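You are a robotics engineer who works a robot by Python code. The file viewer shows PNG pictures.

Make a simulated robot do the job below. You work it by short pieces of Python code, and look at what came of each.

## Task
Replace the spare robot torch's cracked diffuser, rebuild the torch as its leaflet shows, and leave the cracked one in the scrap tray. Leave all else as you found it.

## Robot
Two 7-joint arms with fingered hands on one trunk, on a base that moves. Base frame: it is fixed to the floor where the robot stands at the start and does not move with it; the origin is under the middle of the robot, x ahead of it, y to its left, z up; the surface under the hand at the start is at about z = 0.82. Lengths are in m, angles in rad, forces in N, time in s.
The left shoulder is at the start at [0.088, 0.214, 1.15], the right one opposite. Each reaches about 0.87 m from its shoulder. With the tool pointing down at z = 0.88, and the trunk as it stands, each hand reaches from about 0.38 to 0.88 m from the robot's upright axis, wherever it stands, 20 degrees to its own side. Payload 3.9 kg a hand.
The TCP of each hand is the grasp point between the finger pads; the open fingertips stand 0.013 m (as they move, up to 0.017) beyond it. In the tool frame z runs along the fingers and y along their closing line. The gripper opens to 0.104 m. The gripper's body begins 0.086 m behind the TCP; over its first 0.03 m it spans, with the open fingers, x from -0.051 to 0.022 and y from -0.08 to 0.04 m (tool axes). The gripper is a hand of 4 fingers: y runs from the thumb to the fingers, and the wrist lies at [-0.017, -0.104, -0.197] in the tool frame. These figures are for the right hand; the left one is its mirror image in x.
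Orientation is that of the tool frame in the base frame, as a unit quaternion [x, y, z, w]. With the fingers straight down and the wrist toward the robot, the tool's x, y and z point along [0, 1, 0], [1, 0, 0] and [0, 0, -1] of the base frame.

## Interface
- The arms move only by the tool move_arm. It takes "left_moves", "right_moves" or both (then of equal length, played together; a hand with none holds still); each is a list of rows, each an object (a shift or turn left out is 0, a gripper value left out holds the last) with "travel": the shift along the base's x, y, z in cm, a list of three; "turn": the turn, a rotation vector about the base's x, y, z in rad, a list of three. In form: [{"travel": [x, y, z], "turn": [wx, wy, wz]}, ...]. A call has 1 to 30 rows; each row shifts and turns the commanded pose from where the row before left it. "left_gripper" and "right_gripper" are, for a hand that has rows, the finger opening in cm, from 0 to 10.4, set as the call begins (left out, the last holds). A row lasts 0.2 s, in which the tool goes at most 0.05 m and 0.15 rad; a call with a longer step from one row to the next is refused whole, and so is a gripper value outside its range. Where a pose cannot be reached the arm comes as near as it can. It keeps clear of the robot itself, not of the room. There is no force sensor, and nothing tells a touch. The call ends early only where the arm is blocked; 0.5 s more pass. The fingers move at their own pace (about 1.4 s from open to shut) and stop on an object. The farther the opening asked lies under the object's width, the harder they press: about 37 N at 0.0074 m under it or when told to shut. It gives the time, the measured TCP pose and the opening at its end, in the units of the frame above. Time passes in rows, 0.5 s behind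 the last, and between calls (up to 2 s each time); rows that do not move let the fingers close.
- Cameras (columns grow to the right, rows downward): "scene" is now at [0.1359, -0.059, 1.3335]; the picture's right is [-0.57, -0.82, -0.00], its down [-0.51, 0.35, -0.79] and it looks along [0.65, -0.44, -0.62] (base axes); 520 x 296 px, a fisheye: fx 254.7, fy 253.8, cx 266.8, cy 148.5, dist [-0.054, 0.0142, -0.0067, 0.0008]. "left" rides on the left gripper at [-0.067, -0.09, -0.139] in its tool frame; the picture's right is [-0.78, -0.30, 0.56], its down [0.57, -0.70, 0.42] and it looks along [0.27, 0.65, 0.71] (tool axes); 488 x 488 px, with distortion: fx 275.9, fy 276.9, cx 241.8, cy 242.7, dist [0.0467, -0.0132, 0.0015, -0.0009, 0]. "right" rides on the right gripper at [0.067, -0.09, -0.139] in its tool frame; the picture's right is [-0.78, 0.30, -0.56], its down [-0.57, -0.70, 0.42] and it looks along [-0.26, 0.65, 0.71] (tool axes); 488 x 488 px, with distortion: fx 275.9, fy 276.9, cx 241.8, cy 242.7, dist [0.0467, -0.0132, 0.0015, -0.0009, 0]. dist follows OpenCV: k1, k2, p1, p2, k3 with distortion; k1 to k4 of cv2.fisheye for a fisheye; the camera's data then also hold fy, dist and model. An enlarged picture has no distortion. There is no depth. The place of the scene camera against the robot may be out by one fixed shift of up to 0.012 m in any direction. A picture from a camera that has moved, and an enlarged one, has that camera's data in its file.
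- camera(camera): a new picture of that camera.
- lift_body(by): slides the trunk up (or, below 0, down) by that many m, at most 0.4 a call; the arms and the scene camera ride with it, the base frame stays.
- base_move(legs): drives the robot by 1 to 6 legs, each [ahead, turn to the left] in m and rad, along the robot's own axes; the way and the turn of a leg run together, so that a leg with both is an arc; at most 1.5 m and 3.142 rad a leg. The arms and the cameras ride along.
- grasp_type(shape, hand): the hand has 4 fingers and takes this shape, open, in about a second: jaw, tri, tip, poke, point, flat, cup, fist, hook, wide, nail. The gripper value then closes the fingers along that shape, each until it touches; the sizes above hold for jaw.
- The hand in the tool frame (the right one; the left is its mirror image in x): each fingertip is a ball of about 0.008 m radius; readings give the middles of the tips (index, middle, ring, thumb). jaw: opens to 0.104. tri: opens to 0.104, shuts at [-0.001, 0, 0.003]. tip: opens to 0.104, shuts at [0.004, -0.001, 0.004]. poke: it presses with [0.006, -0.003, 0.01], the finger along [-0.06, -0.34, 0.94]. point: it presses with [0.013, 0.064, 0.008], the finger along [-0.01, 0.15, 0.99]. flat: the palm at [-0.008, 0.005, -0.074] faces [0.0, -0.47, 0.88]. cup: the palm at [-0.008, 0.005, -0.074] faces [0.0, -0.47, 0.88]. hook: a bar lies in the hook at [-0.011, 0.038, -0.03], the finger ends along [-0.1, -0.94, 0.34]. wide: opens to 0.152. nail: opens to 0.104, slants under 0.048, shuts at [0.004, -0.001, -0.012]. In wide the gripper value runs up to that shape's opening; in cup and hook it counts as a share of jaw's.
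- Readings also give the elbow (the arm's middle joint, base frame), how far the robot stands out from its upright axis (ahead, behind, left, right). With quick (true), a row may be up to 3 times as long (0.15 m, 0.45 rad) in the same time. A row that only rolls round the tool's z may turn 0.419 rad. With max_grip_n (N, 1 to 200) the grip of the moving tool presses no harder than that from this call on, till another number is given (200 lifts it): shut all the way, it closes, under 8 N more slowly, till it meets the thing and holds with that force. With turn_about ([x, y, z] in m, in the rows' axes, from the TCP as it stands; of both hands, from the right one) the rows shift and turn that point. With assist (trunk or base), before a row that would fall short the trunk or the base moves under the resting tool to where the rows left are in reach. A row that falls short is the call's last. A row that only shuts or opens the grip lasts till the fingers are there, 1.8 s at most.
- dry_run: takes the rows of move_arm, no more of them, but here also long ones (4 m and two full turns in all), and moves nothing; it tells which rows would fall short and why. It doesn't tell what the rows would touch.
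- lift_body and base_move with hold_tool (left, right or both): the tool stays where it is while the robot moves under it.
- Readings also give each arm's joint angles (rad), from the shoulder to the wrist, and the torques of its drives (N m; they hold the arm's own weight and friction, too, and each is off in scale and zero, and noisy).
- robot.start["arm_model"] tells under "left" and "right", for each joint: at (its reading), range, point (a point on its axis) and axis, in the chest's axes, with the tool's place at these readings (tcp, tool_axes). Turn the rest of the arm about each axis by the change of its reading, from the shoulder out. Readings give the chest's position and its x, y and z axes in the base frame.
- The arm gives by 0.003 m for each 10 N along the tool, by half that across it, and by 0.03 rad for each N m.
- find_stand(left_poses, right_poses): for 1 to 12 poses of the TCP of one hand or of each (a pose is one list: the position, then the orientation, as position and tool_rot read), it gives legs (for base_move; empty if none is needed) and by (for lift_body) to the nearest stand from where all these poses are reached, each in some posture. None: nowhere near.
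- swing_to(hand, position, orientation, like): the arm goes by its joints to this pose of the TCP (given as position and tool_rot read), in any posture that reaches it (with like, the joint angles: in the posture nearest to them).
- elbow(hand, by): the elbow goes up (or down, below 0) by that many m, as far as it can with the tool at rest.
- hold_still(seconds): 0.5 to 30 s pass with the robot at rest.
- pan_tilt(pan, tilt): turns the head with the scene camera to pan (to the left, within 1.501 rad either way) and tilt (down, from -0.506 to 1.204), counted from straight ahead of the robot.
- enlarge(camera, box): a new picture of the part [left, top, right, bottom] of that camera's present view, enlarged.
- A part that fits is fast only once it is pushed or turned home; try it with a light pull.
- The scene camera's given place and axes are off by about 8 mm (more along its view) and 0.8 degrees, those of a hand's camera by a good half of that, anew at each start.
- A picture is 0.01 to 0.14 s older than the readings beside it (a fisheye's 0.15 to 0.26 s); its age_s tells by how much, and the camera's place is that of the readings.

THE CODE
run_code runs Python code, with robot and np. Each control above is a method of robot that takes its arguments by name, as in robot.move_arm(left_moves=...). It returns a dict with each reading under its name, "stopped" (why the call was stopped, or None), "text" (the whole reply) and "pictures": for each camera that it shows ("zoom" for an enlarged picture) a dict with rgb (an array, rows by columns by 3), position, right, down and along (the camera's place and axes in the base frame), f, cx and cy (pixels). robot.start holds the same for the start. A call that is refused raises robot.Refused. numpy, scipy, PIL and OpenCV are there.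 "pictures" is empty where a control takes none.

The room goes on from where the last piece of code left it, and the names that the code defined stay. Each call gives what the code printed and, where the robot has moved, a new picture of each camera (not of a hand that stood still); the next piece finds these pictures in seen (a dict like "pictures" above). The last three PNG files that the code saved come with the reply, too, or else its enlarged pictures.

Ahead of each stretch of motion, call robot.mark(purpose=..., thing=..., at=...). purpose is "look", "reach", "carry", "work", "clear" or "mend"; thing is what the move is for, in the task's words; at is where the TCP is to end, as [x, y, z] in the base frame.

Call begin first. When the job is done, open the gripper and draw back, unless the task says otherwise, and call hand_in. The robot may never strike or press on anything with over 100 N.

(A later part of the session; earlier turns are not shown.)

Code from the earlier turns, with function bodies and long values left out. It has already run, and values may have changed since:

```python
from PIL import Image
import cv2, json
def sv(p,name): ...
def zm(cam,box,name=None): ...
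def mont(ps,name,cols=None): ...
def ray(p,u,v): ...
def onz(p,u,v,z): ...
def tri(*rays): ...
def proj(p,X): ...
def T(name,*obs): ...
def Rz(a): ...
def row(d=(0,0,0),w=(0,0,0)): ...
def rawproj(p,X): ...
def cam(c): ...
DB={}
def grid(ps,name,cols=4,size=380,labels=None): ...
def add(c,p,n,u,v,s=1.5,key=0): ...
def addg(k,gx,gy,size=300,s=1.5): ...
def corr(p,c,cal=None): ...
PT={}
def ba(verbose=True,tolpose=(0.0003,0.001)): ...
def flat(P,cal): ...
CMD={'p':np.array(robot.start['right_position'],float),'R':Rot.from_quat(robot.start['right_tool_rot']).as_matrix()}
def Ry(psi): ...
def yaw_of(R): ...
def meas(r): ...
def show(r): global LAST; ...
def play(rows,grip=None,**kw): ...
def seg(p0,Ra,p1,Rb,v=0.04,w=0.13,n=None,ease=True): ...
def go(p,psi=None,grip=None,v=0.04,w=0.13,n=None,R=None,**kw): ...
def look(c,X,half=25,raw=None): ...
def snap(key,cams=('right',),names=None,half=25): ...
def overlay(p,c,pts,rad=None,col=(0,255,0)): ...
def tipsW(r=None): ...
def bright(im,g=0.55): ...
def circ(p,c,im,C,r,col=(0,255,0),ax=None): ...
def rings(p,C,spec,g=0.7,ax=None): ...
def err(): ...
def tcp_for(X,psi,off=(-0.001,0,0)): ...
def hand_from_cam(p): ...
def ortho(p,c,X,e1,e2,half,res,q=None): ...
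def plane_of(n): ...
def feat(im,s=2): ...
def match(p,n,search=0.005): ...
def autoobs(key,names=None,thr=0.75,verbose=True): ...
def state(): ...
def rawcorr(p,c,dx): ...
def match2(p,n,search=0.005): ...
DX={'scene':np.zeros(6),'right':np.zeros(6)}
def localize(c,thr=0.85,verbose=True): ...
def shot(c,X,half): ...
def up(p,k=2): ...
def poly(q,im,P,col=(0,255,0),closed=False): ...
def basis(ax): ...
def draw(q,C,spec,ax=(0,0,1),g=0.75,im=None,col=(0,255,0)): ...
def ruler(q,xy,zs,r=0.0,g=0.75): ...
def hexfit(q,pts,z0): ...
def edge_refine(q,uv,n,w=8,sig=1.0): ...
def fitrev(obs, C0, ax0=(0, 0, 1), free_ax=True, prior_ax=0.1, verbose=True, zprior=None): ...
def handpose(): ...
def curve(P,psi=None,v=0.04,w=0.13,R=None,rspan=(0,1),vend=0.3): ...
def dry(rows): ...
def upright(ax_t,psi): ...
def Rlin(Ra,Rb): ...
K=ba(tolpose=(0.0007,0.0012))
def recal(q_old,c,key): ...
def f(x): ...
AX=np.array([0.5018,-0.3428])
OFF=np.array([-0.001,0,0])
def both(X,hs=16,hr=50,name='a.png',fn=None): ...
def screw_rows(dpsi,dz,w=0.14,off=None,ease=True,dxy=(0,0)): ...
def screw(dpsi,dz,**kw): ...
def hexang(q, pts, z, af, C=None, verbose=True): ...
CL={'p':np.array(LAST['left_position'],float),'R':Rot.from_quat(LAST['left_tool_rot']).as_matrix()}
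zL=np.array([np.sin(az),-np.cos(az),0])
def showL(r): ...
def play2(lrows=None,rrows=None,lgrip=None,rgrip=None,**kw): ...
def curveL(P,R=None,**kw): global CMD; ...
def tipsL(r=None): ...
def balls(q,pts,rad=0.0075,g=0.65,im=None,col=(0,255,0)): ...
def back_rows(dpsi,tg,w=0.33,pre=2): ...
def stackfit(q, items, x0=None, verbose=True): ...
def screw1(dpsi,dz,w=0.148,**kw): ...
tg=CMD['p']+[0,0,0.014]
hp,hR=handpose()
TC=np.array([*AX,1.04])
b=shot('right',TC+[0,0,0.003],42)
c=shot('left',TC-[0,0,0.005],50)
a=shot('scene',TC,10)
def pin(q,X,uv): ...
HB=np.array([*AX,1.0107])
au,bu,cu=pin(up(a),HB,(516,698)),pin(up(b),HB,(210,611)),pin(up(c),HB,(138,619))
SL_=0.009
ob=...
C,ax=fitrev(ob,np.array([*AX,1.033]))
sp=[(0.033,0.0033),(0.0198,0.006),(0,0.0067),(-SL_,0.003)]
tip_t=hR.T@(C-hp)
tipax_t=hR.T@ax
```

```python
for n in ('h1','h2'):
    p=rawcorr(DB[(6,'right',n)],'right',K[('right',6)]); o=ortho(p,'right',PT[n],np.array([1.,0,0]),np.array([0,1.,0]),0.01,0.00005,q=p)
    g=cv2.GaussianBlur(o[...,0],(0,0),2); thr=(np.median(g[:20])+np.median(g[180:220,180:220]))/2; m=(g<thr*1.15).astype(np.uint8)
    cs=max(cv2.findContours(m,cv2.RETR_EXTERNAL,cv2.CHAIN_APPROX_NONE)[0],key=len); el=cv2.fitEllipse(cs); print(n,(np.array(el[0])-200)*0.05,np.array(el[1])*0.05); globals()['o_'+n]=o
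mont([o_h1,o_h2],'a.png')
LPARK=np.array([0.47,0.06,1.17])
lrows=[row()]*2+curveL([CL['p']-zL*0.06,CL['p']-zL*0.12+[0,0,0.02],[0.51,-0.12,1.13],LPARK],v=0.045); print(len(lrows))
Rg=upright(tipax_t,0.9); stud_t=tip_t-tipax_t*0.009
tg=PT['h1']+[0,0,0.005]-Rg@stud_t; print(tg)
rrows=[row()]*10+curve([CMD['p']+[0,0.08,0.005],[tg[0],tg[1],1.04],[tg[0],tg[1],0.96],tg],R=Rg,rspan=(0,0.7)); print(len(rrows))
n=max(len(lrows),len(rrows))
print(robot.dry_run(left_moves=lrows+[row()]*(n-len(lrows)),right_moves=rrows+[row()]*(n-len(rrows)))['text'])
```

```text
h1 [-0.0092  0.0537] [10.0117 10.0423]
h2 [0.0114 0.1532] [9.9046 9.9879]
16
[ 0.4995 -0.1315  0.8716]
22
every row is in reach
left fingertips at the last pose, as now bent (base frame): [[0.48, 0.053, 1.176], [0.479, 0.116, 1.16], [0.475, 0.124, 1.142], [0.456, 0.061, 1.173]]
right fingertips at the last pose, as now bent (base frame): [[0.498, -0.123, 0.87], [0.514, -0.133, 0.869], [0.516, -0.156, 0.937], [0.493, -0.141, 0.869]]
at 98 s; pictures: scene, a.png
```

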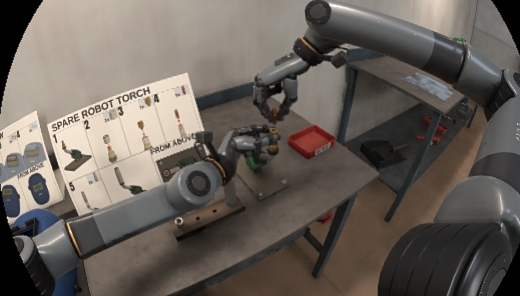

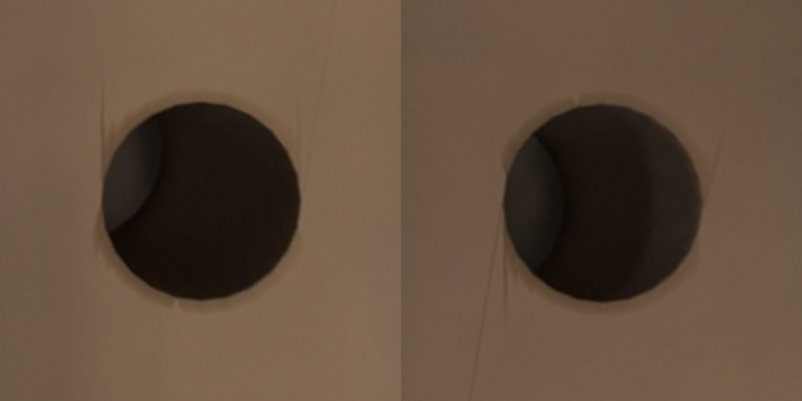

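```python
robot.mark(purpose='carry',thing='contact tip (the left hand lets go of the holder and draws back)',at=list(tg))
r=play2([row()]+lrows,[row()]+rrows,lgrip=0.045); CMD['psi']=0.9; state()
localize('scene'); localize('right'); hp,hR=handpose(); C=hp+hR@tip_t; ax=hR@tipax_t; print('stud end',C-ax*0.009,'hole',PT['h1'],ax)
def ov(q): return draw(q,C,sp,ax,im=draw(q,PT['h1'],[(0,0.005)],col=(255,0,0),g=0.6))
a=shot('scene',C,10); b=shot('right',C+[0,0,0.008],42)
Image.fromarray(ov(up(a))).save('a.png'); Image.fromarray(ov(up(b))).save('b.png')
```

```text
t 105.4 stopped None | pos [ 0.5006 -0.1328  0.8753] err mm [ 1.1 -1.3  3.7] yaw 0.899 rot err [ 0.002 -0.002 -0.002] grip 0.0019
  tips [[0.0076, 0.0055, 0.0036], [-0.0112, 0.0083, 0.0039], [-0.0302, -0.0051, -0.064], [0.0006, -0.0116, 0.0025]] 
  q [1.784, 1.463, -2.136, 2.32, 1.019, -0.332, 0.613] tau [12.27, 2.03, 7.46, -1.13, -0.61, 0.58, -0.02] elbow [0.229, -0.4542, 1.2345] chest z 1.1227
  L pos [0.47   0.059  1.1696] err mm [ 0.  -1.  -0.4] rot err [-0.001  0.002  0.001] grip 0.044 tips [[-0.0093, 0.0283, 0.0039], [0.0114, -0.0044, -0.0459], [0.0306, -0.0075, -0.0544], [-0.0006, -0.0314, 0.0032]] 
  L q [0.428, 1.388, -0.36, 2.117, -0.609, 0.492, -2.459] elbow [0.1657, 0.498, 1.0845]
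  read [ 0.5006 -0.1328  0.8753] cam [ 0.5019 -0.1337  0.8745] mean-cmd mm [ 1.7 -1.8  3.3] tilt [0.0557 0.0151] yaw 0.8986
 loc scene ['lf0', 'lf3', 'lf4', 'h2', 'h1'] dx mm/mrad [ 0.2 -0.   0.   0.   0.  -0. ] rms 0.14
 loc right ['h2', 'lf2'] dx mm/mrad [-0.5 -0.1 -0.2  0.2 -0.2 -0.4] rms 0.29
stud end [ 0.5047 -0.1352  0.8496] hole [ 0.5028 -0.1331  0.8419] [0.     0.0007 0.9999]
at 105 s; pictures: scene, right, left, a.png, b.png
```

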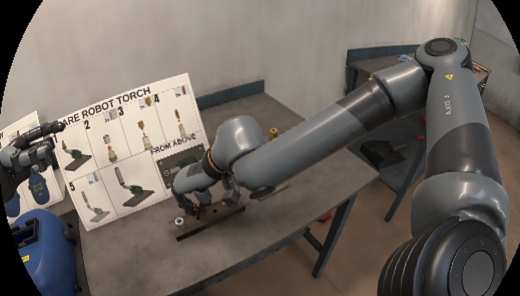

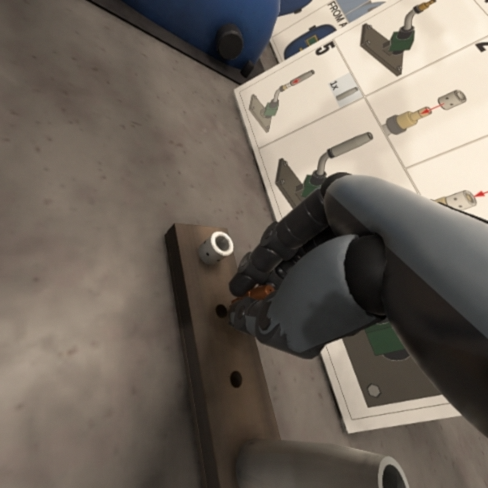

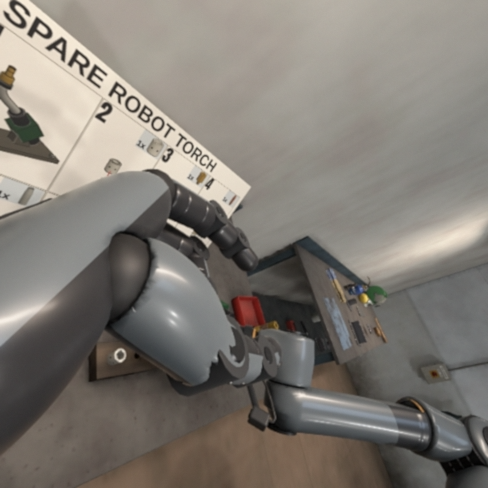

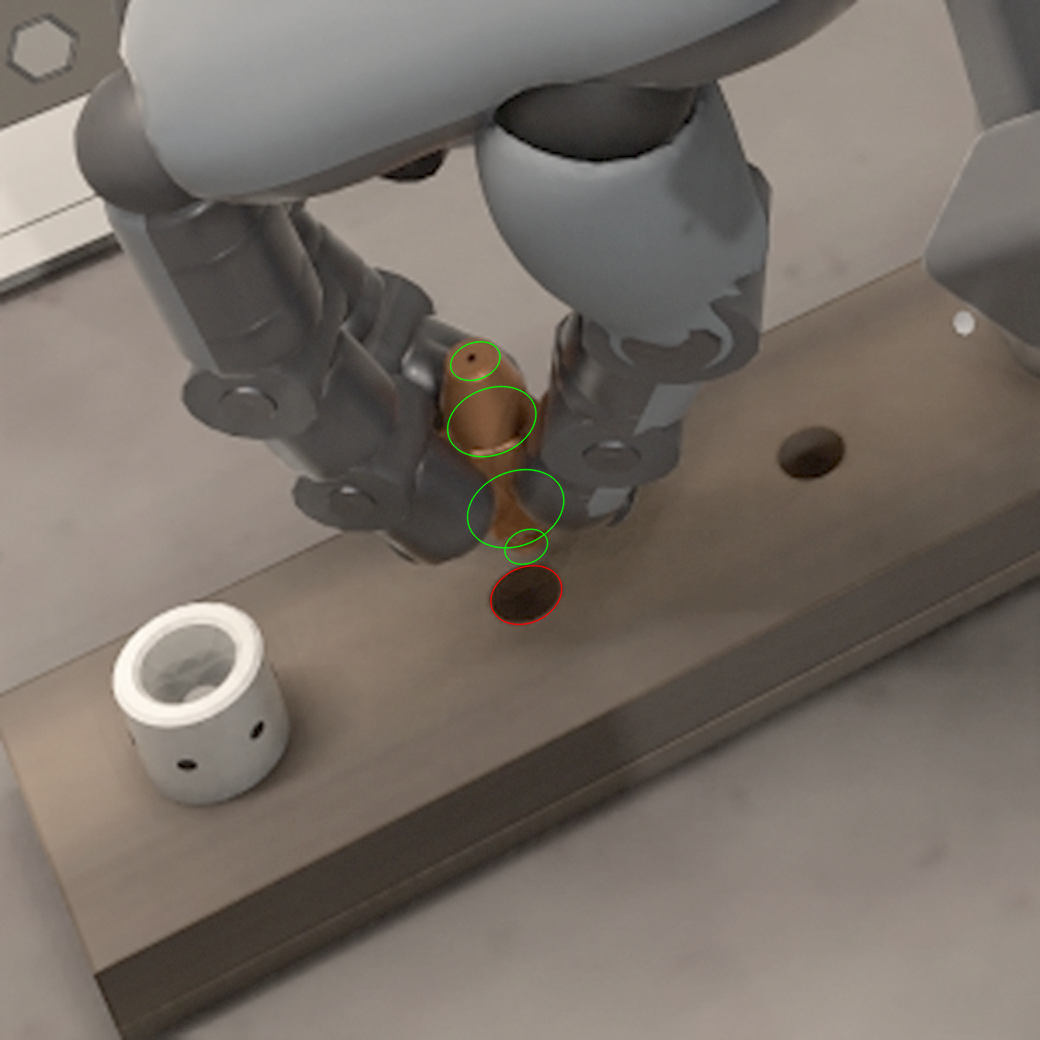

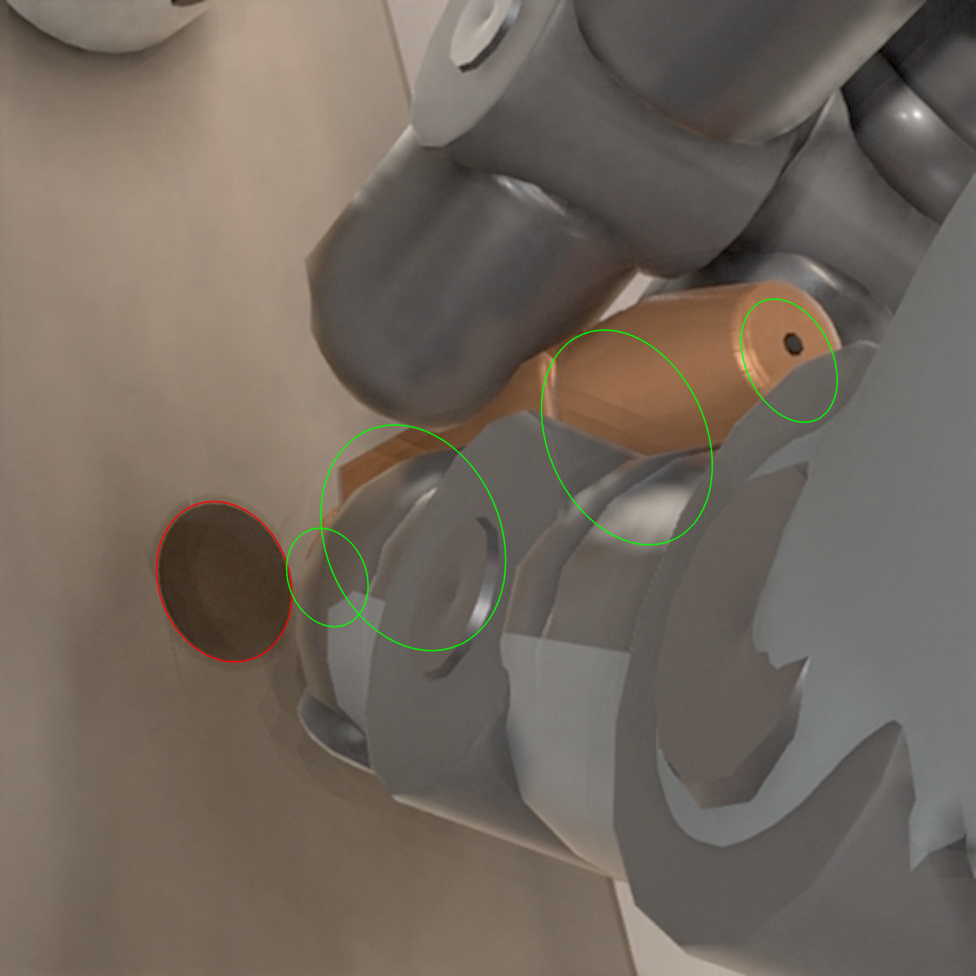

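```python
d,e=tri(ray(up(a),471,358),ray(up(b),794,343)); print(d,e,'model',C+ax*0.033)
dtip=d-(C+ax*0.033); tip_t=tip_t+hR.T@(dtip*[1,1,0])*0.7; stud_t=tip_t-tipax_t*0.009
S=hp+hR@stud_t; mv=PT['h1']+[0,0,0.003]-S; print('move',mv)
r=play([row(mv*[0.6,0.6,0.3]),row(mv*[0.4,0.4,0.3]),row()]); state()
localize('scene'); localize('right'); hp,hR=handpose(); C=hp+hR@tip_t; ax=hR@tipax_t; print('stud end',C-ax*0.009,'hole',PT['h1'],ax)
a=shot('scene',C,10); b=shot('right',C+[0,0,0.008],42)
Image.fromarray(np.hstack([ov(up(a))[270:770,270:770],cv2.resize(ov(up(b)),(500,500),interpolation=cv2.INTER_AREA)])).save('a.png')
```

```text
[ 0.5042 -0.1347  0.8929] [0.00010746130606121109, 0.0001074613060610613] model [ 0.5047 -0.1352  0.8916]
move [-0.0015  0.0017 -0.0048]
t 106.2 stopped None | pos [ 0.4982 -0.1319  0.8713] err mm [ 0.1 -2.1  2.5] yaw 0.899 rot err [ 0.002 -0.002 -0.002] grip 0.0019
  tips [[0.0076, 0.0055, 0.0036], [-0.0112, 0.0083, 0.0039], [-0.0302, -0.0051, -0.064], [0.0006, -0.0116, 0.0025]] 
  q [1.763, 1.459, -2.126, 2.32, 0.986, -0.332, 0.635] tau [12.17, 3.62, 7.21, -0.63, -0.71, 0.55, -0.01] elbow [0.2282, -0.4606, 1.2336] chest z 1.1228
  read [ 0.4982 -0.1319  0.8713] cam [ 0.4992 -0.1329  0.8715] mean-cmd mm [ 0.6 -2.6  2.6] tilt [0.0564 0.0148] yaw 0.8976
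 loc scene ['lf0', 'lf3', 'lf4', 'h2'] dx mm/mrad [ 0.   0.  -0.2 -0.  -0.  -0. ] rms 0.17
 loc right ['h2', 'lf2'] dx mm/mrad [ 0.3  0.1  1.4  0.7 -0.7 -0.4] rms 0.7
stud end [ 0.5032 -0.1338  0.8459] hole [ 0.5028 -0.1331  0.8419] [-0.001   0.0007  1.    ]
at 106 s; pictures: scene, right, a.png
```

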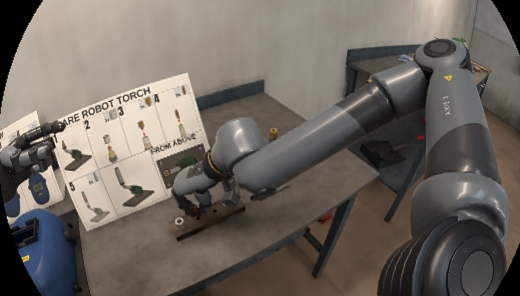

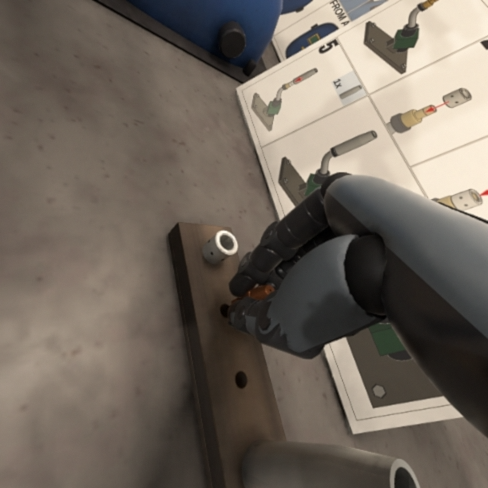

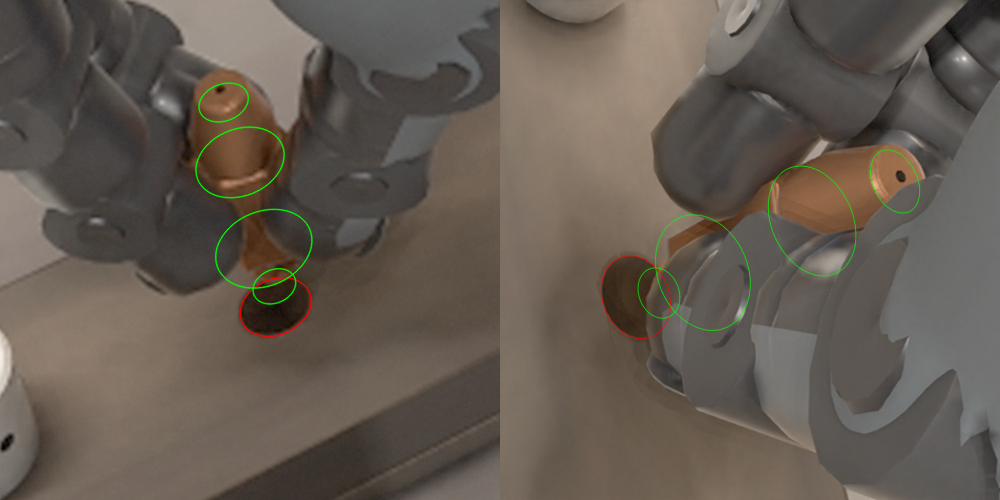

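```python
r=play([row((-0.0004,0.0006,-0.002)),row((0,0,-0.003)),row((0,0,-0.003)),row(),row()]); state()
localize('scene'); localize('right'); hp,hR=handpose(); C=hp+hR@tip_t; ax=hR@tipax_t; print('stud end',C-ax*0.009,'hole',PT['h1'],ax)
a=shot('scene',C,10); b=shot('right',C+[0,0,0.008],42)
Image.fromarray(np.hstack([ov(up(a))[270:770,270:770],cv2.resize(ov(up(b)),(500,500),interpolation=cv2.INTER_AREA)])).save('a.png')
```

```text
t 107.2 stopped None | pos [ 0.4984 -0.1305  0.8619] err mm [ 0.7 -1.3  1.1] yaw 0.899 rot err [ 0.002 -0.002 -0.002] grip 0.0019
  tips [[0.0076, 0.0055, 0.0036], [-0.0112, 0.0083, 0.0039], [-0.0302, -0.0051, -0.064], [0.0006, -0.0116, 0.0025]] 
  q [1.716, 1.45, -2.107, 2.309, 0.925, -0.328, 0.674] tau [12.62, 3.38, 6.91, -1.2, -0.73, 0.69, -0.04] elbow [0.2312, -0.4566, 1.2265] chest z 1.1228
  read [ 0.4984 -0.1305  0.8619] cam [ 0.4986 -0.1301  0.8636] mean-cmd mm [ 0.9 -1.1  2. ] tilt [0.0554 0.0164] yaw 0.8989
 loc scene ['lf0', 'lf3', 'lf4', 'h2'] dx mm/mrad [ 0.1  0.   0.  -0.   0.  -0. ] rms 0.06
 loc right ['lf2'] dx mm/mrad [-0.5  1.  -0.3 -0.5 -0.2  0.4] rms 0.56
stud end [ 0.501  -0.1323  0.8382] hole [ 0.5028 -0.1331  0.8419] [ 0.0011 -0.0019  1.    ]
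at 107 s; pictures: scene, right, a.png
```

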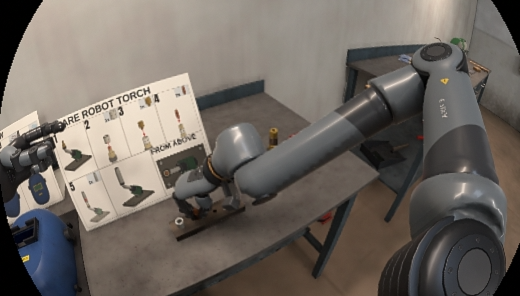

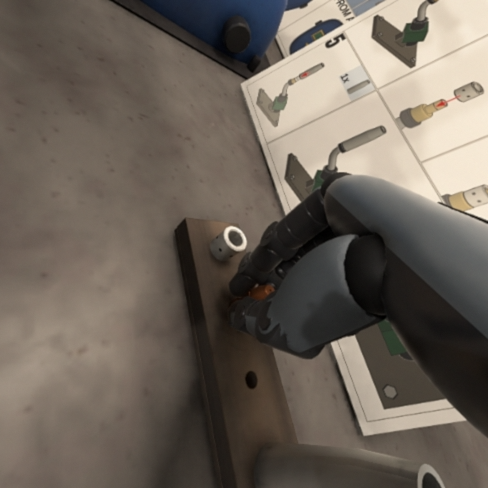

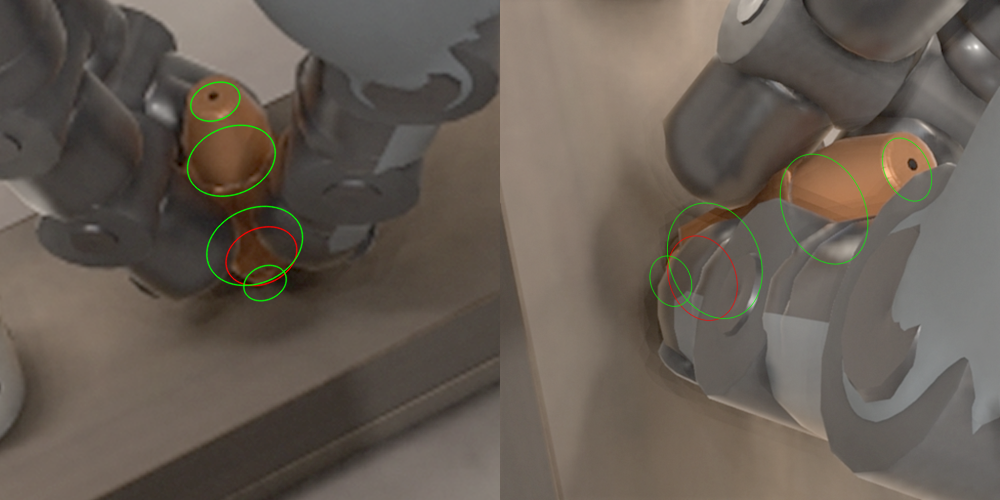

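```python
r=play([row((0.0012,-0.0005,-0.001)),row((0,0,-0.0025)),row((0,0,-0.002)),row(),row()]); state()
localize('scene'); localize('right'); hp,hR=handpose(); C=hp+hR@tip_t; ax=hR@tipax_t; print('hex bottom',C,'hole',PT['h1'],ax)
a=shot('scene',C,10); b=shot('right',C+[0,0,0.008],42)
Image.fromarray(np.hstack([ov(up(a))[270:770,270:770],cv2.resize(ov(up(b)),(500,500),interpolation=cv2.INTER_AREA)])).save('a.png')
```

```text
t 108.3 stopped None | pos [ 0.4988 -0.1296  0.8567] err mm [-0.1  0.1  1.4] yaw 0.899 rot err [ 0.002 -0.002 -0.002] grip 0.0019
  tips [[0.0076, 0.0055, 0.0036], [-0.0112, 0.0083, 0.0039], [-0.0302, -0.0051, -0.064], [0.0006, -0.0116, 0.0025]] 
  q [1.688, 1.436, -2.093, 2.295, 0.894, -0.326, 0.696] tau [11.99, 3.3, 7.53, -1.01, -0.62, 0.57, 0.0] elbow [0.2357, -0.4549, 1.2229] chest z 1.1228
  read [ 0.4988 -0.1296  0.8567] cam [ 0.5    -0.13    0.8567] mean-cmd mm [ 0.5 -0.1  1.4] tilt [0.0558 0.0162] yaw 0.8986
 loc scene ['lf0', 'lf3', 'lf4', 'h2'] dx mm/mrad [-0.1  0.  -0.  -0.  -0.   0. ] rms 0.04
 loc right ['h2', 'lf2'] dx mm/mrad [ 0.3 -0.2  0.2  0.1  0.  -0. ] rms 0.18
hex bottom [ 0.5033 -0.131   0.841 ] hole [ 0.5028 -0.1331  0.8419] [-0.0003 -0.0016  0.9999]
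at 108 s; pictures: scene, right, a.png
```

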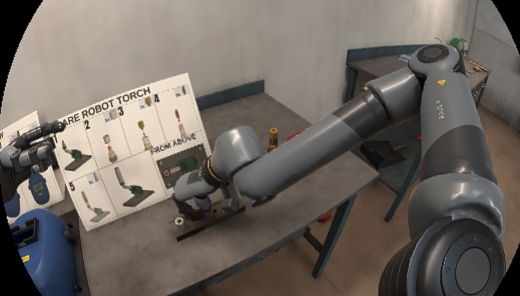

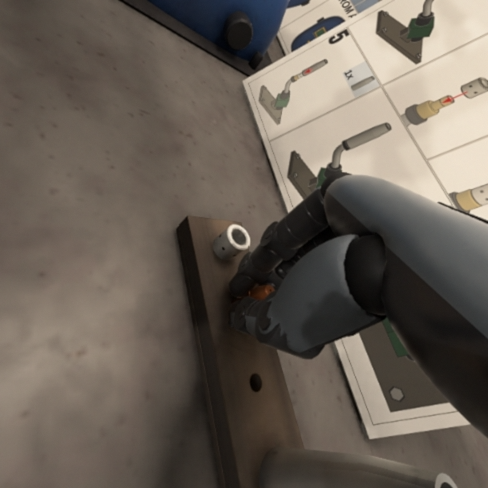

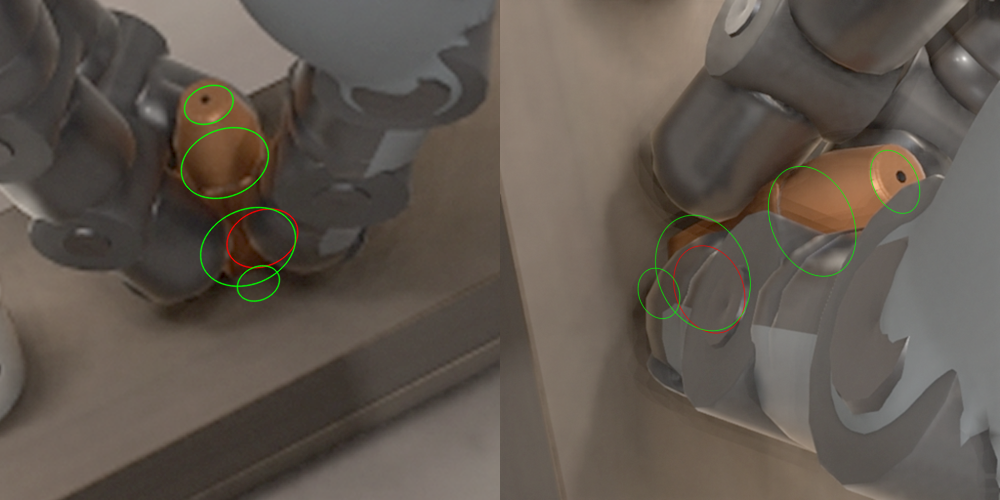

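```python
robot.mark(purpose='clear',thing='contact tip',at=list(CMD['p']+[0,0,0.05]))
r=play([row()],grip=0.032)
a=shot('scene',C,10); b=shot('right',C+[0,0,0.012],42)
Image.fromarray(np.hstack([bright(up(a)['rgb'],0.6)[270:770,270:770],cv2.resize(bright(up(b)['rgb'],0.6),(500,500),interpolation=cv2.INTER_AREA)])).save('a.png')
PS=np.radians(46-120); tg=tcp_for([*AX,1.035],PS,OFF); p=CMD['p']
rows=curve([p+[0,0,0.07],p+[0,0,0.14],[p[0],p[1]-0.04,1.07],[tg[0],tg[1]+0.04,1.075],tg],PS,rspan=(0.2,0.97),w=0.145); print(len(rows)); dry(rows)
```

```text
t 109.9 stopped None | pos [ 0.4988 -0.1296  0.8566] err mm [-0.1  0.1  1.3] yaw 0.899 rot err [ 0.002 -0.002 -0.002] grip 0.0322
  tips [[0.0088, 0.0241, 0.003], [-0.0102, 0.0239, 0.004], [-0.0303, -0.0072, -0.0551], [-0.0007, -0.0252, 0.0028]] 
  q [1.688, 1.436, -2.093, 2.295, 0.894, -0.326, 0.696] tau [12.46, 3.13, 7.29, -1.06, -0.6, 0.61, -0.04] elbow [0.2357, -0.4549, 1.2229] chest z 1.1228
27
dry: every row is in reach
right fingertips at the last pose, as now bent (base frame): [[0.518, -0.364, 1.032], [0.499, -0.369, 1.032], [0.472, -0.344, 1.091], [0.496, -0.319, 1.033]]
at 110 s; pictures: scene, right, a.png
```

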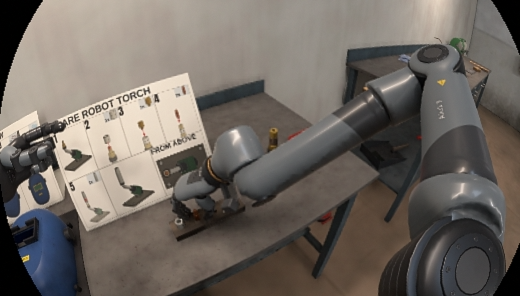

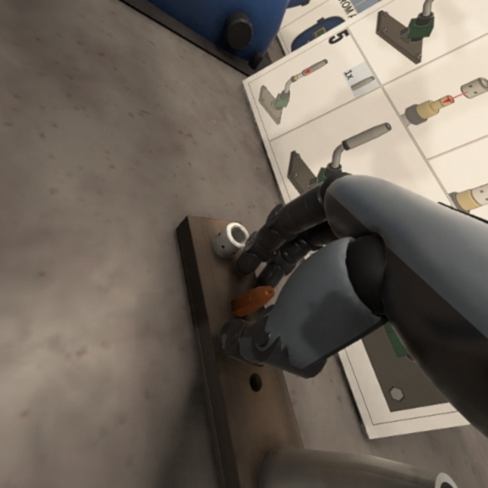

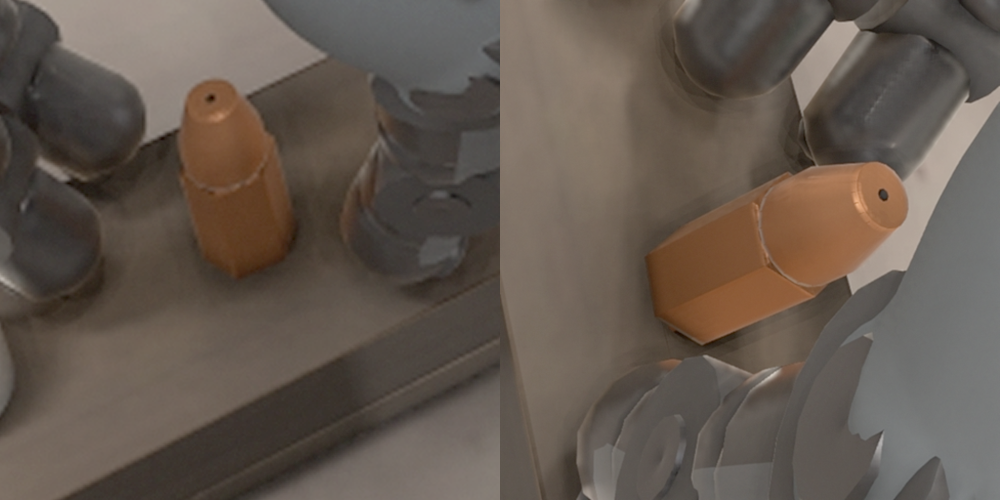

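```python
k=976/500
d,e=tri(ray(up(a),270+210,270+98),ray(up(b),(883-500)*k,195*k)); print('dot',d,e)
bu=up(b); hexang(bu,[((645-500)*k,256*k),((655-500)*k,317*k),((703-500)*k,345*k)],0.8419,0.0116,d); hexang(bu,[((755-500)*k,202*k),((765-500)*k,264*k),((816-500)*k,294*k)],0.8617,0.0116,d)
print([onz(bu,(u-500)*k,v*k,0.8419) for u,v in ((645,256),(655,317),(703,345))])
TIP_PARK=d.copy()
robot.mark(purpose='reach',thing='tip holder',at=list(tg))
r=play(rows+[row()],grip=0.036); CMD['psi']=PS; state()
localize('scene'); localize('right'); hp,hR=handpose(); print(hp-tg)
b=shot('right',[*AX,1.0],36); a=shot('scene',[*AX,1.0],10)
mont([bright(q['rgb'],0.6) for q in (a,b)],'a.png')
```

```text
dot [ 0.5036 -0.1315  0.8745] [0.00017743236032220777, 0.00017743236032219644]
 corners deg [ 145.7 -156.2  -96.8] mod60 [25.7 23.8 23.2] radius [7.1 7.1 6.8]
 corners deg [ 145.3 -157.7  -95.8] mod60 [25.3 22.3 24.2] radius [6.8 7.  6.5]
[array([ 0.4977, -0.1275,  0.8419]), array([ 0.4971, -0.1344,  0.8419]), array([ 0.5028, -0.1382,  0.8419])]
t 115.7 stopped None | pos [ 0.5024 -0.3436  1.0361] err mm [-0.4 -1.1  1.1] yaw -1.298 rot err [-0.002 -0.002 -0.006] grip 0.0355
  tips [[0.009, 0.0259, 0.004], [-0.0104, 0.0267, 0.0041], [-0.0297, -0.0074, -0.0545], [0.0004, -0.0269, 0.0028]] 
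  q [2.208, 1.592, -2.094, 2.248, 1.422, -1.695, 2.217] tau [11.37, -1.09, 7.41, -3.72, -1.29, -0.48, 0.04] elbow [0.1787, -0.4541, 1.2816] chest z 1.1222
  read [ 0.5024 -0.3436  1.0361] cam [ 0.5051 -0.3428  1.037 ] mean-cmd mm [ 1.  -0.7  1.6] tilt [ 0.0017 -0.0002] yaw -1.2982
 loc scene ['lf0', 'lf2', 'lf3', 'lf4', 'boltA', 'boltB', 'h2', 'boltC'] dx mm/mrad [ 0.2 -0.1 -0.1  0.   0.1  0. ] rms 0.15
 loc right ['boltD'] dx mm/mrad [ 0.8 -0.3  0.4  0.2  0.8  0.1] rms 0.49
[ 0.0019 -0.0012  0.0024]
at 116 s; pictures: scene, right, a.png
```

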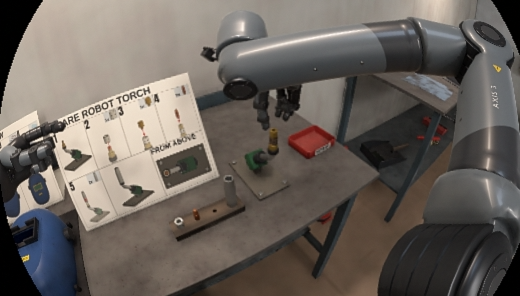

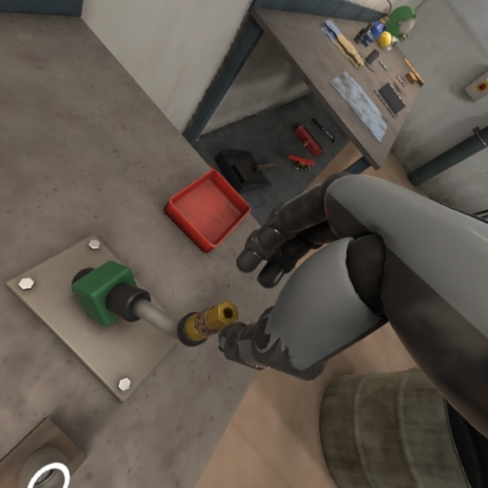

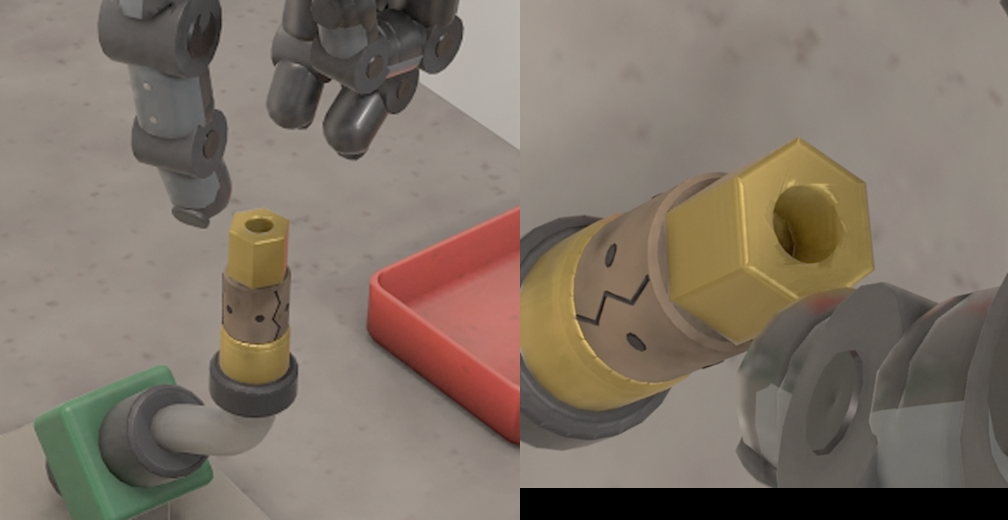

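```python
d=onz(b,806-520,224,1.0108); print(d); ang=hexang(b,[(799-520,139),(865-520,182),(873-520,268),(742-520,268),(735-520,178)],1.0107,0.0156,d)
print('bore in tool',hR.T@(d-hp))
th=np.mean((ang+30)%60-30); PS=np.radians(th+30-120); print(th,PS)
tg=tcp_for([*AX,1.009],PS,OFF)
robot.mark(purpose='reach',thing='tip holder',at=list(tg))
r=play(seg(CMD['p'],CMD['R'],tg+[-0.0005,0.0004,-0.0003],Ry(PS),v=0.012)+[row()],grip=0.032); CMD['psi']=PS; state()
r=play([row()],grip=0,max_grip_n=25); state()
b=shot('right',[*AX,1.0],36); a=shot('scene',[*AX,1.0],10)
mont([bright(q['rgb'],0.6) for q in (a,b)],'a.png')
```

```text
[ 0.5016 -0.3427  1.0108]
 corners deg [ -45.9 -104.5 -164.1   74.9   15.6] mod60 [14.1 15.5 15.9 14.9 15.6] radius [9.  9.3 9.  9.2 9.2]
bore in tool [-0.0027 -0.0018  0.0266]
15.214065272059006 -1.3052607951841402
t 116.8 stopped None | pos [ 0.5037 -0.3431  1.0091] err mm [ 1.4 -1.   0.4] yaw -1.306 rot err [-0.002 -0.002 -0.001] grip 0.0321
  tips [[0.0086, 0.0237, 0.0047], [-0.0114, 0.0237, 0.0047], [-0.0297, -0.0074, -0.0545], [-0.0002, -0.0256, 0.0033]] 
  q [2.182, 1.569, -2.149, 2.262, 1.386, -1.641, 2.272] tau [11.19, -1.22, 7.41, -3.75, -1.3, -0.48, -0.06] elbow [0.1856, -0.4569, 1.2816] chest z 1.1231
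  read [ 0.5037 -0.3431  1.0091] cam [ 0.5047 -0.3425  1.0091] mean-cmd mm [ 1.9 -0.7  0.4] tilt [ 0.0025 -0.0014] yaw -1.3075
t 118.3 stopped None | pos [ 0.5036 -0.3408  1.0084] err mm [ 1.3  1.3 -0.3] yaw -1.306 rot err [-0.002 -0.002 -0.001] grip 0.0094
  tips [[0.0079, 0.0093, 0.0023], [-0.0109, 0.0098, 0.0036], [-0.0301, -0.0073, -0.0558], [-0.0001, -0.0139, 0.0019]] 
  q [2.182, 1.569, -2.149, 2.262, 1.386, -1.641, 2.272] tau [11.78, -1.45, 7.94, -4.03, -1.79, -0.72, 0.01] elbow [0.1847, -0.4561, 1.279] chest z 1.123
  read [ 0.5036 -0.3408  1.0084] cam [ 0.5039 -0.3419  1.0089] mean-cmd mm [ 1.5  0.8 -0.1] tilt [ 0.0017 -0.0009] yaw -1.3062
at 118 s; pictures: scene, right, a.png
```

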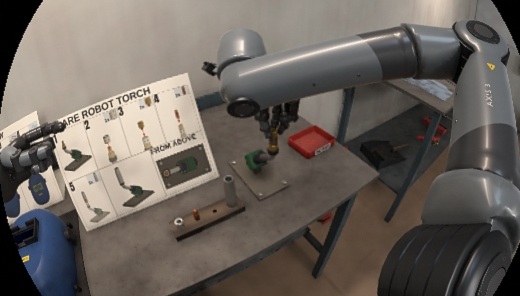

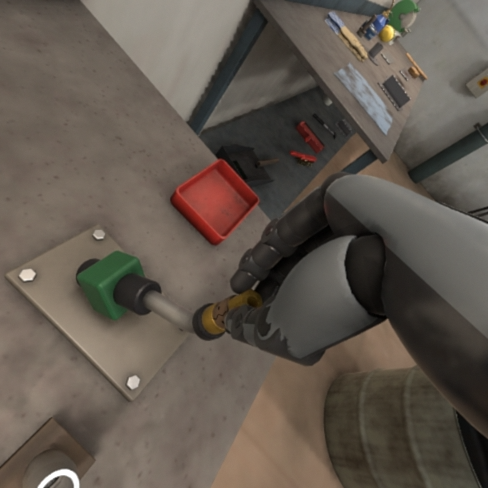

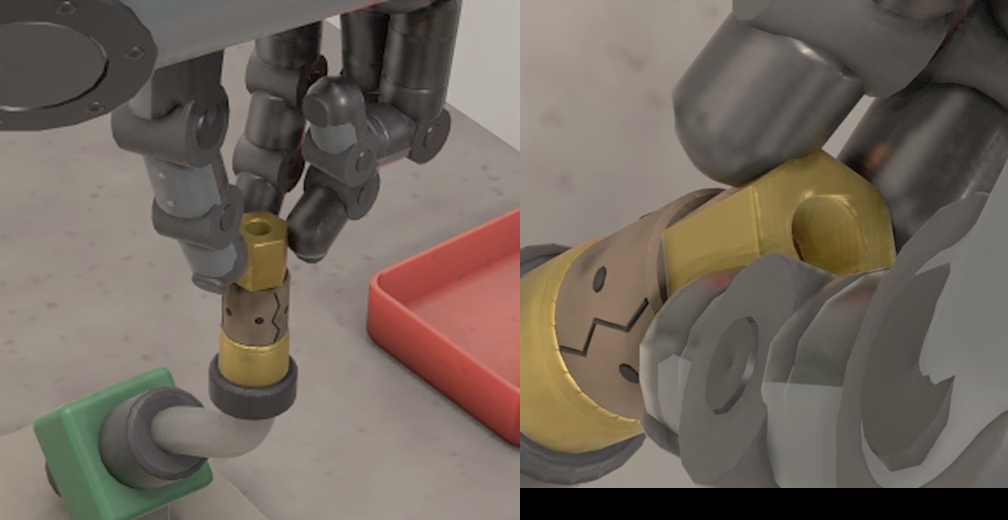

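```python
def stroke(to,dz,w=0.148,**kw):
    dpsi=to-CMD['psi']; rows=screw_rows(dpsi,dz,w=w,**kw); n=len(rows)
    parts=[rows] if n<=30 else [rows[:n//2],rows[n//2:]]
    for pr in parts: r=play(pr)
    CMD['psi']=to; return r
robot.mark(purpose='work',thing='tip holder',at=list(CMD['p']+[0,0,0.0013]))
r=stroke(2.98,0.0013,dxy=(0.0005,0.0)); state()
b=shot('right',[*AX,1.0],36); a=shot('scene',[*AX,1.0],10)
mont([bright(q['rgb'],0.6) for q in (a,b)],'a.png')
```

```text
t 124.7 stopped None | pos [ 0.5009 -0.347   1.0098] err mm [-0.7 -3.6 -0.2] yaw 2.976 rot err [ 0.002  0.004 -0.004] grip 0.0067
  tips [[0.0067, 0.0066, 0.0038], [-0.0115, 0.0121, 0.0045], [-0.0306, -0.0046, -0.0636], [-0.0005, -0.0118, 0.0017]] 
  q [1.922, 1.272, -1.908, 1.463, 2.417, -1.953, -2.498] tau [16.52, 0.16, 8.43, -3.38, 0.38, 0.37, -0.28] elbow [0.2702, -0.4098, 1.2669] chest z 1.1219
  read [ 0.5009 -0.347   1.0098] cam [ 0.5021 -0.3461  1.0103] mean-cmd mm [-0.2 -3.2  0.1] tilt [-0.0024  0.0014] yaw 2.9752
at 125 s; pictures: scene, right, a.png
```

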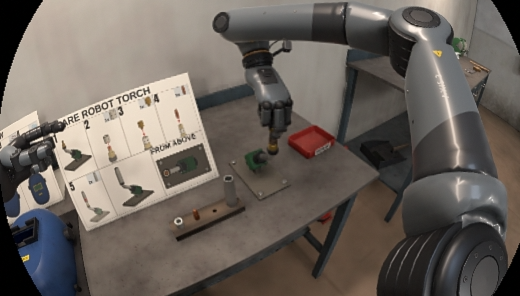

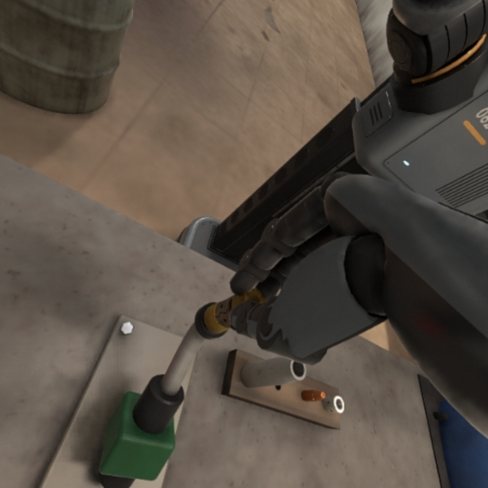

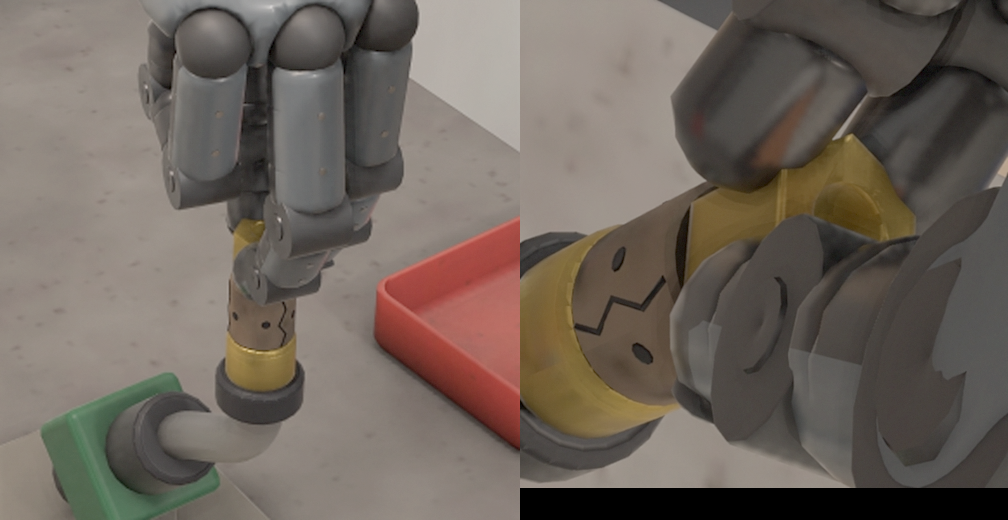

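```python
DX['right']=np.zeros(6); b=shot('right',[*AX,1.0],36)
d=onz(b,851-520,216,1.012); ang=hexang(b,[(848-520,135),(783-520,168),(915-520,220)],1.0119,0.0156,d)
th=np.mean(ang%60); print(th)
def pick_yaw(th_deg,lo=-2.3):
    k=np.ceil((np.degrees(lo)-(th_deg+30))/60); return np.radians(th_deg+30+60*k)
PS=pick_yaw(th); print(PS,CMD['psi']-PS)
```

```text
corners deg [-167.8 -100.4  110.3] mod60 [12.2 19.6 -9.7] radius [8.2 8.4 7.9]
27.366224629967068
-2.140363154358202 5.120363154358202
at 125 s; pictures: 755_zoom.png
```

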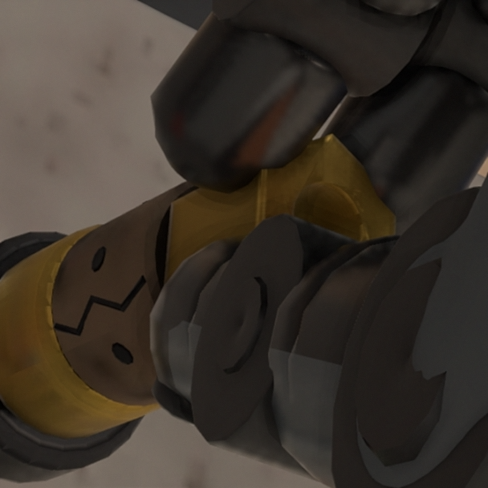

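```python
def edgeang(q,pts,z):
    P=np.array([onz(q,u,v,z)[:2] for u,v in pts]); D=np.diff(P,axis=0); a=np.degrees(np.arctan2(D[:,1],D[:,0]))
    m=np.degrees(np.angle(np.mean(np.exp(1j*np.radians(a)*6)))/6)%60; print(' edges',np.round(a%60,1),'len',np.round(np.linalg.norm(D,axis=1)*1000,1),'mean',round(m,1)); return m
th=edgeang(b,[(263,168),(328,135),(395,220)],1.012)
PS=pick_yaw(th,-2.35); print(PS)
tg=tcp_for([*AX,1.0095],PS,OFF)
rows=back_rows(PS-CMD['psi'],tg,w=0.38)+[row()]; dry(rows)
robot.mark(purpose='reach',thing='tip holder',at=list(tg))
r=play(rows,grip=0.034); CMD['psi']=PS; state()
localize('scene'); b=shot('right',[*AX,1.005],36); a=shot('scene',[*AX,1.0],10)
mont([bright(q['rgb'],0.6) for q in (a,b)],'a.png')
```

```text
edges [14.8  0.3] len [ 9.2 10.5] mean 7.5
-1.4394576350476216
dry: every row is in reach
right fingertips at the last pose, as now bent (base frame): [[0.511, -0.349, 1.006], [0.494, -0.356, 1.005], [0.473, -0.342, 1.073], [0.501, -0.331, 1.007]]
t 129.4 stopped None | pos [ 0.503  -0.3442  1.0095] err mm [ 0.2 -1.5  0. ] yaw -1.451 rot err [-0.    -0.    -0.011] grip 0.0341
  tips [[0.009, 0.0254, 0.0032], [-0.0114, 0.0247, 0.004], [-0.0306, -0.0074, -0.0541], [0.0003, -0.0257, 0.0027]] 
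  q [2.063, 1.545, -2.0, 2.215, 1.452, -1.738, 2.381] tau [11.7, -0.99, 7.54, -3.59, -1.21, -0.65, -0.1] elbow [0.2003, -0.4528, 1.2701] chest z 1.1204
  read [ 0.503  -0.3442  1.0095] cam [ 0.5031 -0.3436  1.0098] mean-cmd mm [ 0.3 -1.2  0.2] tilt [0.001  0.0019] yaw -1.4504
 loc scene ['lf0', 'lf2', 'lf3', 'lf4', 'boltA', 'boltB', 'h2', 'boltC'] dx mm/mrad [-0.6  0.1  0.1  0.  -0.2 -0.2] rms 0.33
at 129 s; pictures: scene, right, a.png
```

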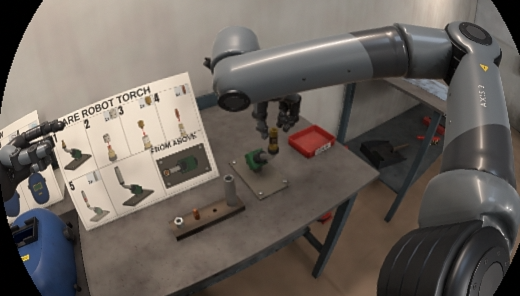

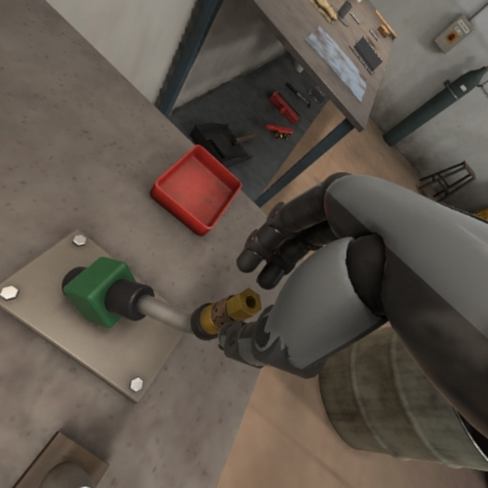

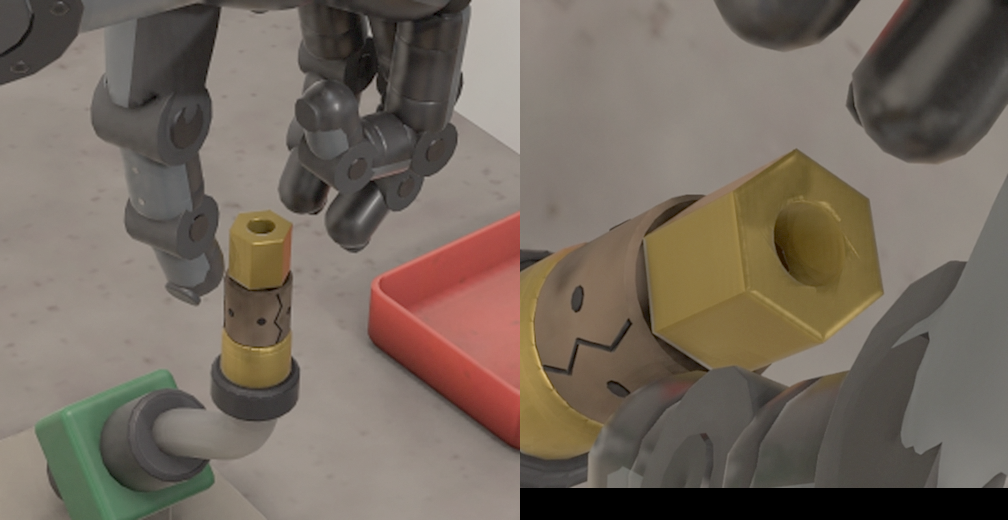

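```python
th=edgeang(b,[(796-520,149),(868-520,199),(883-520,291),(823-520,339),(747-520,290),(732-520,193)],1.012)
print(onz(b,809-520,242,1.0118),tri(ray(b,809-520,242),ray(a,262,226)))
r=play([row()],grip=0)
robot.mark(purpose='work',thing='tip holder',at=list(CMD['p']+[0,0,0.0013]))
r=stroke(3.45,0.0014); state()
b=shot('right',[*AX,1.003],36); a=shot('scene',[*AX,1.0],10)
mont([bright(q['rgb'],0.6) for q in (a,b)],'a.png')
```

```text
edges [7.3 7.8 7.1 8.  9.4] len [9.  8.9 9.  8.9 8.9] mean 7.9
[ 0.501  -0.3417  1.0118] (array([ 0.5009, -0.3424,  1.0119]), [0.0006258764539109846, 0.0006258764539107874])
t 131.1 stopped None | pos [ 0.5026 -0.3425  1.0092] err mm [-0.2  0.2 -0.3] yaw -1.447 rot err [-0.    -0.    -0.007] grip 0.0079
  tips [[0.0086, 0.0092, 0.0038], [-0.0113, 0.009, 0.0033], [-0.0297, -0.0074, -0.0587], [0.0003, -0.0139, 0.0025]] 
  q [2.063, 1.543, -2.0, 2.215, 1.45, -1.738, 2.379] tau [12.62, 0.18, 7.58, -5.16, -1.7, -1.15, 0.02] elbow [0.1999, -0.456, 1.2712] chest z 1.1204
t 134.9 stopped None | pos [ 0.5009 -0.341   1.0092] err mm [-0.1  1.2 -1. ] yaw 0.928 rot err [ 0.004 -0.001 -0.005] grip 0.0058
  tips [[0.009, 0.0102, 0.0039], [-0.0108, 0.0079, 0.0028], [-0.0299, -0.0039, -0.0637], [0.0021, -0.0129, 0.0021]] 
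  q [1.988, 1.92, -1.906, 2.019, 2.232, -0.984, -0.637] tau [8.97, -2.07, 8.93, -4.47, -1.03, 1.07, -0.19] elbow [0.1065, -0.4919, 1.2313] chest z 1.122
t 138.9 stopped None | pos [ 0.5025 -0.3433  1.011 ] err mm [0.4 0.5 0.1] yaw -2.832 rot err [0.001 0.002 0.001] grip 0.0061
  tips [[0.009, 0.0102, 0.0039], [-0.0105, 0.0097, 0.0041], [-0.0299, -0.0039, -0.0637], [-0.0007, -0.0127, 0.0019]] 
  q [1.911, 1.262, -1.857, 1.6, 2.199, -2.014, -2.838] tau [15.5, 2.91, 6.96, -4.25, -1.27, -0.16, -0.03] elbow [0.2715, -0.4104, 1.265] chest z 1.1222
  read [ 0.5025 -0.3433  1.011 ] cam [ 0.5035 -0.3438  1.011 ] mean-cmd mm [0.9 0.2 0.1] tilt [-0.0017  0.0015] yaw -2.8329
at 139 s; pictures: scene, right, a.png
```

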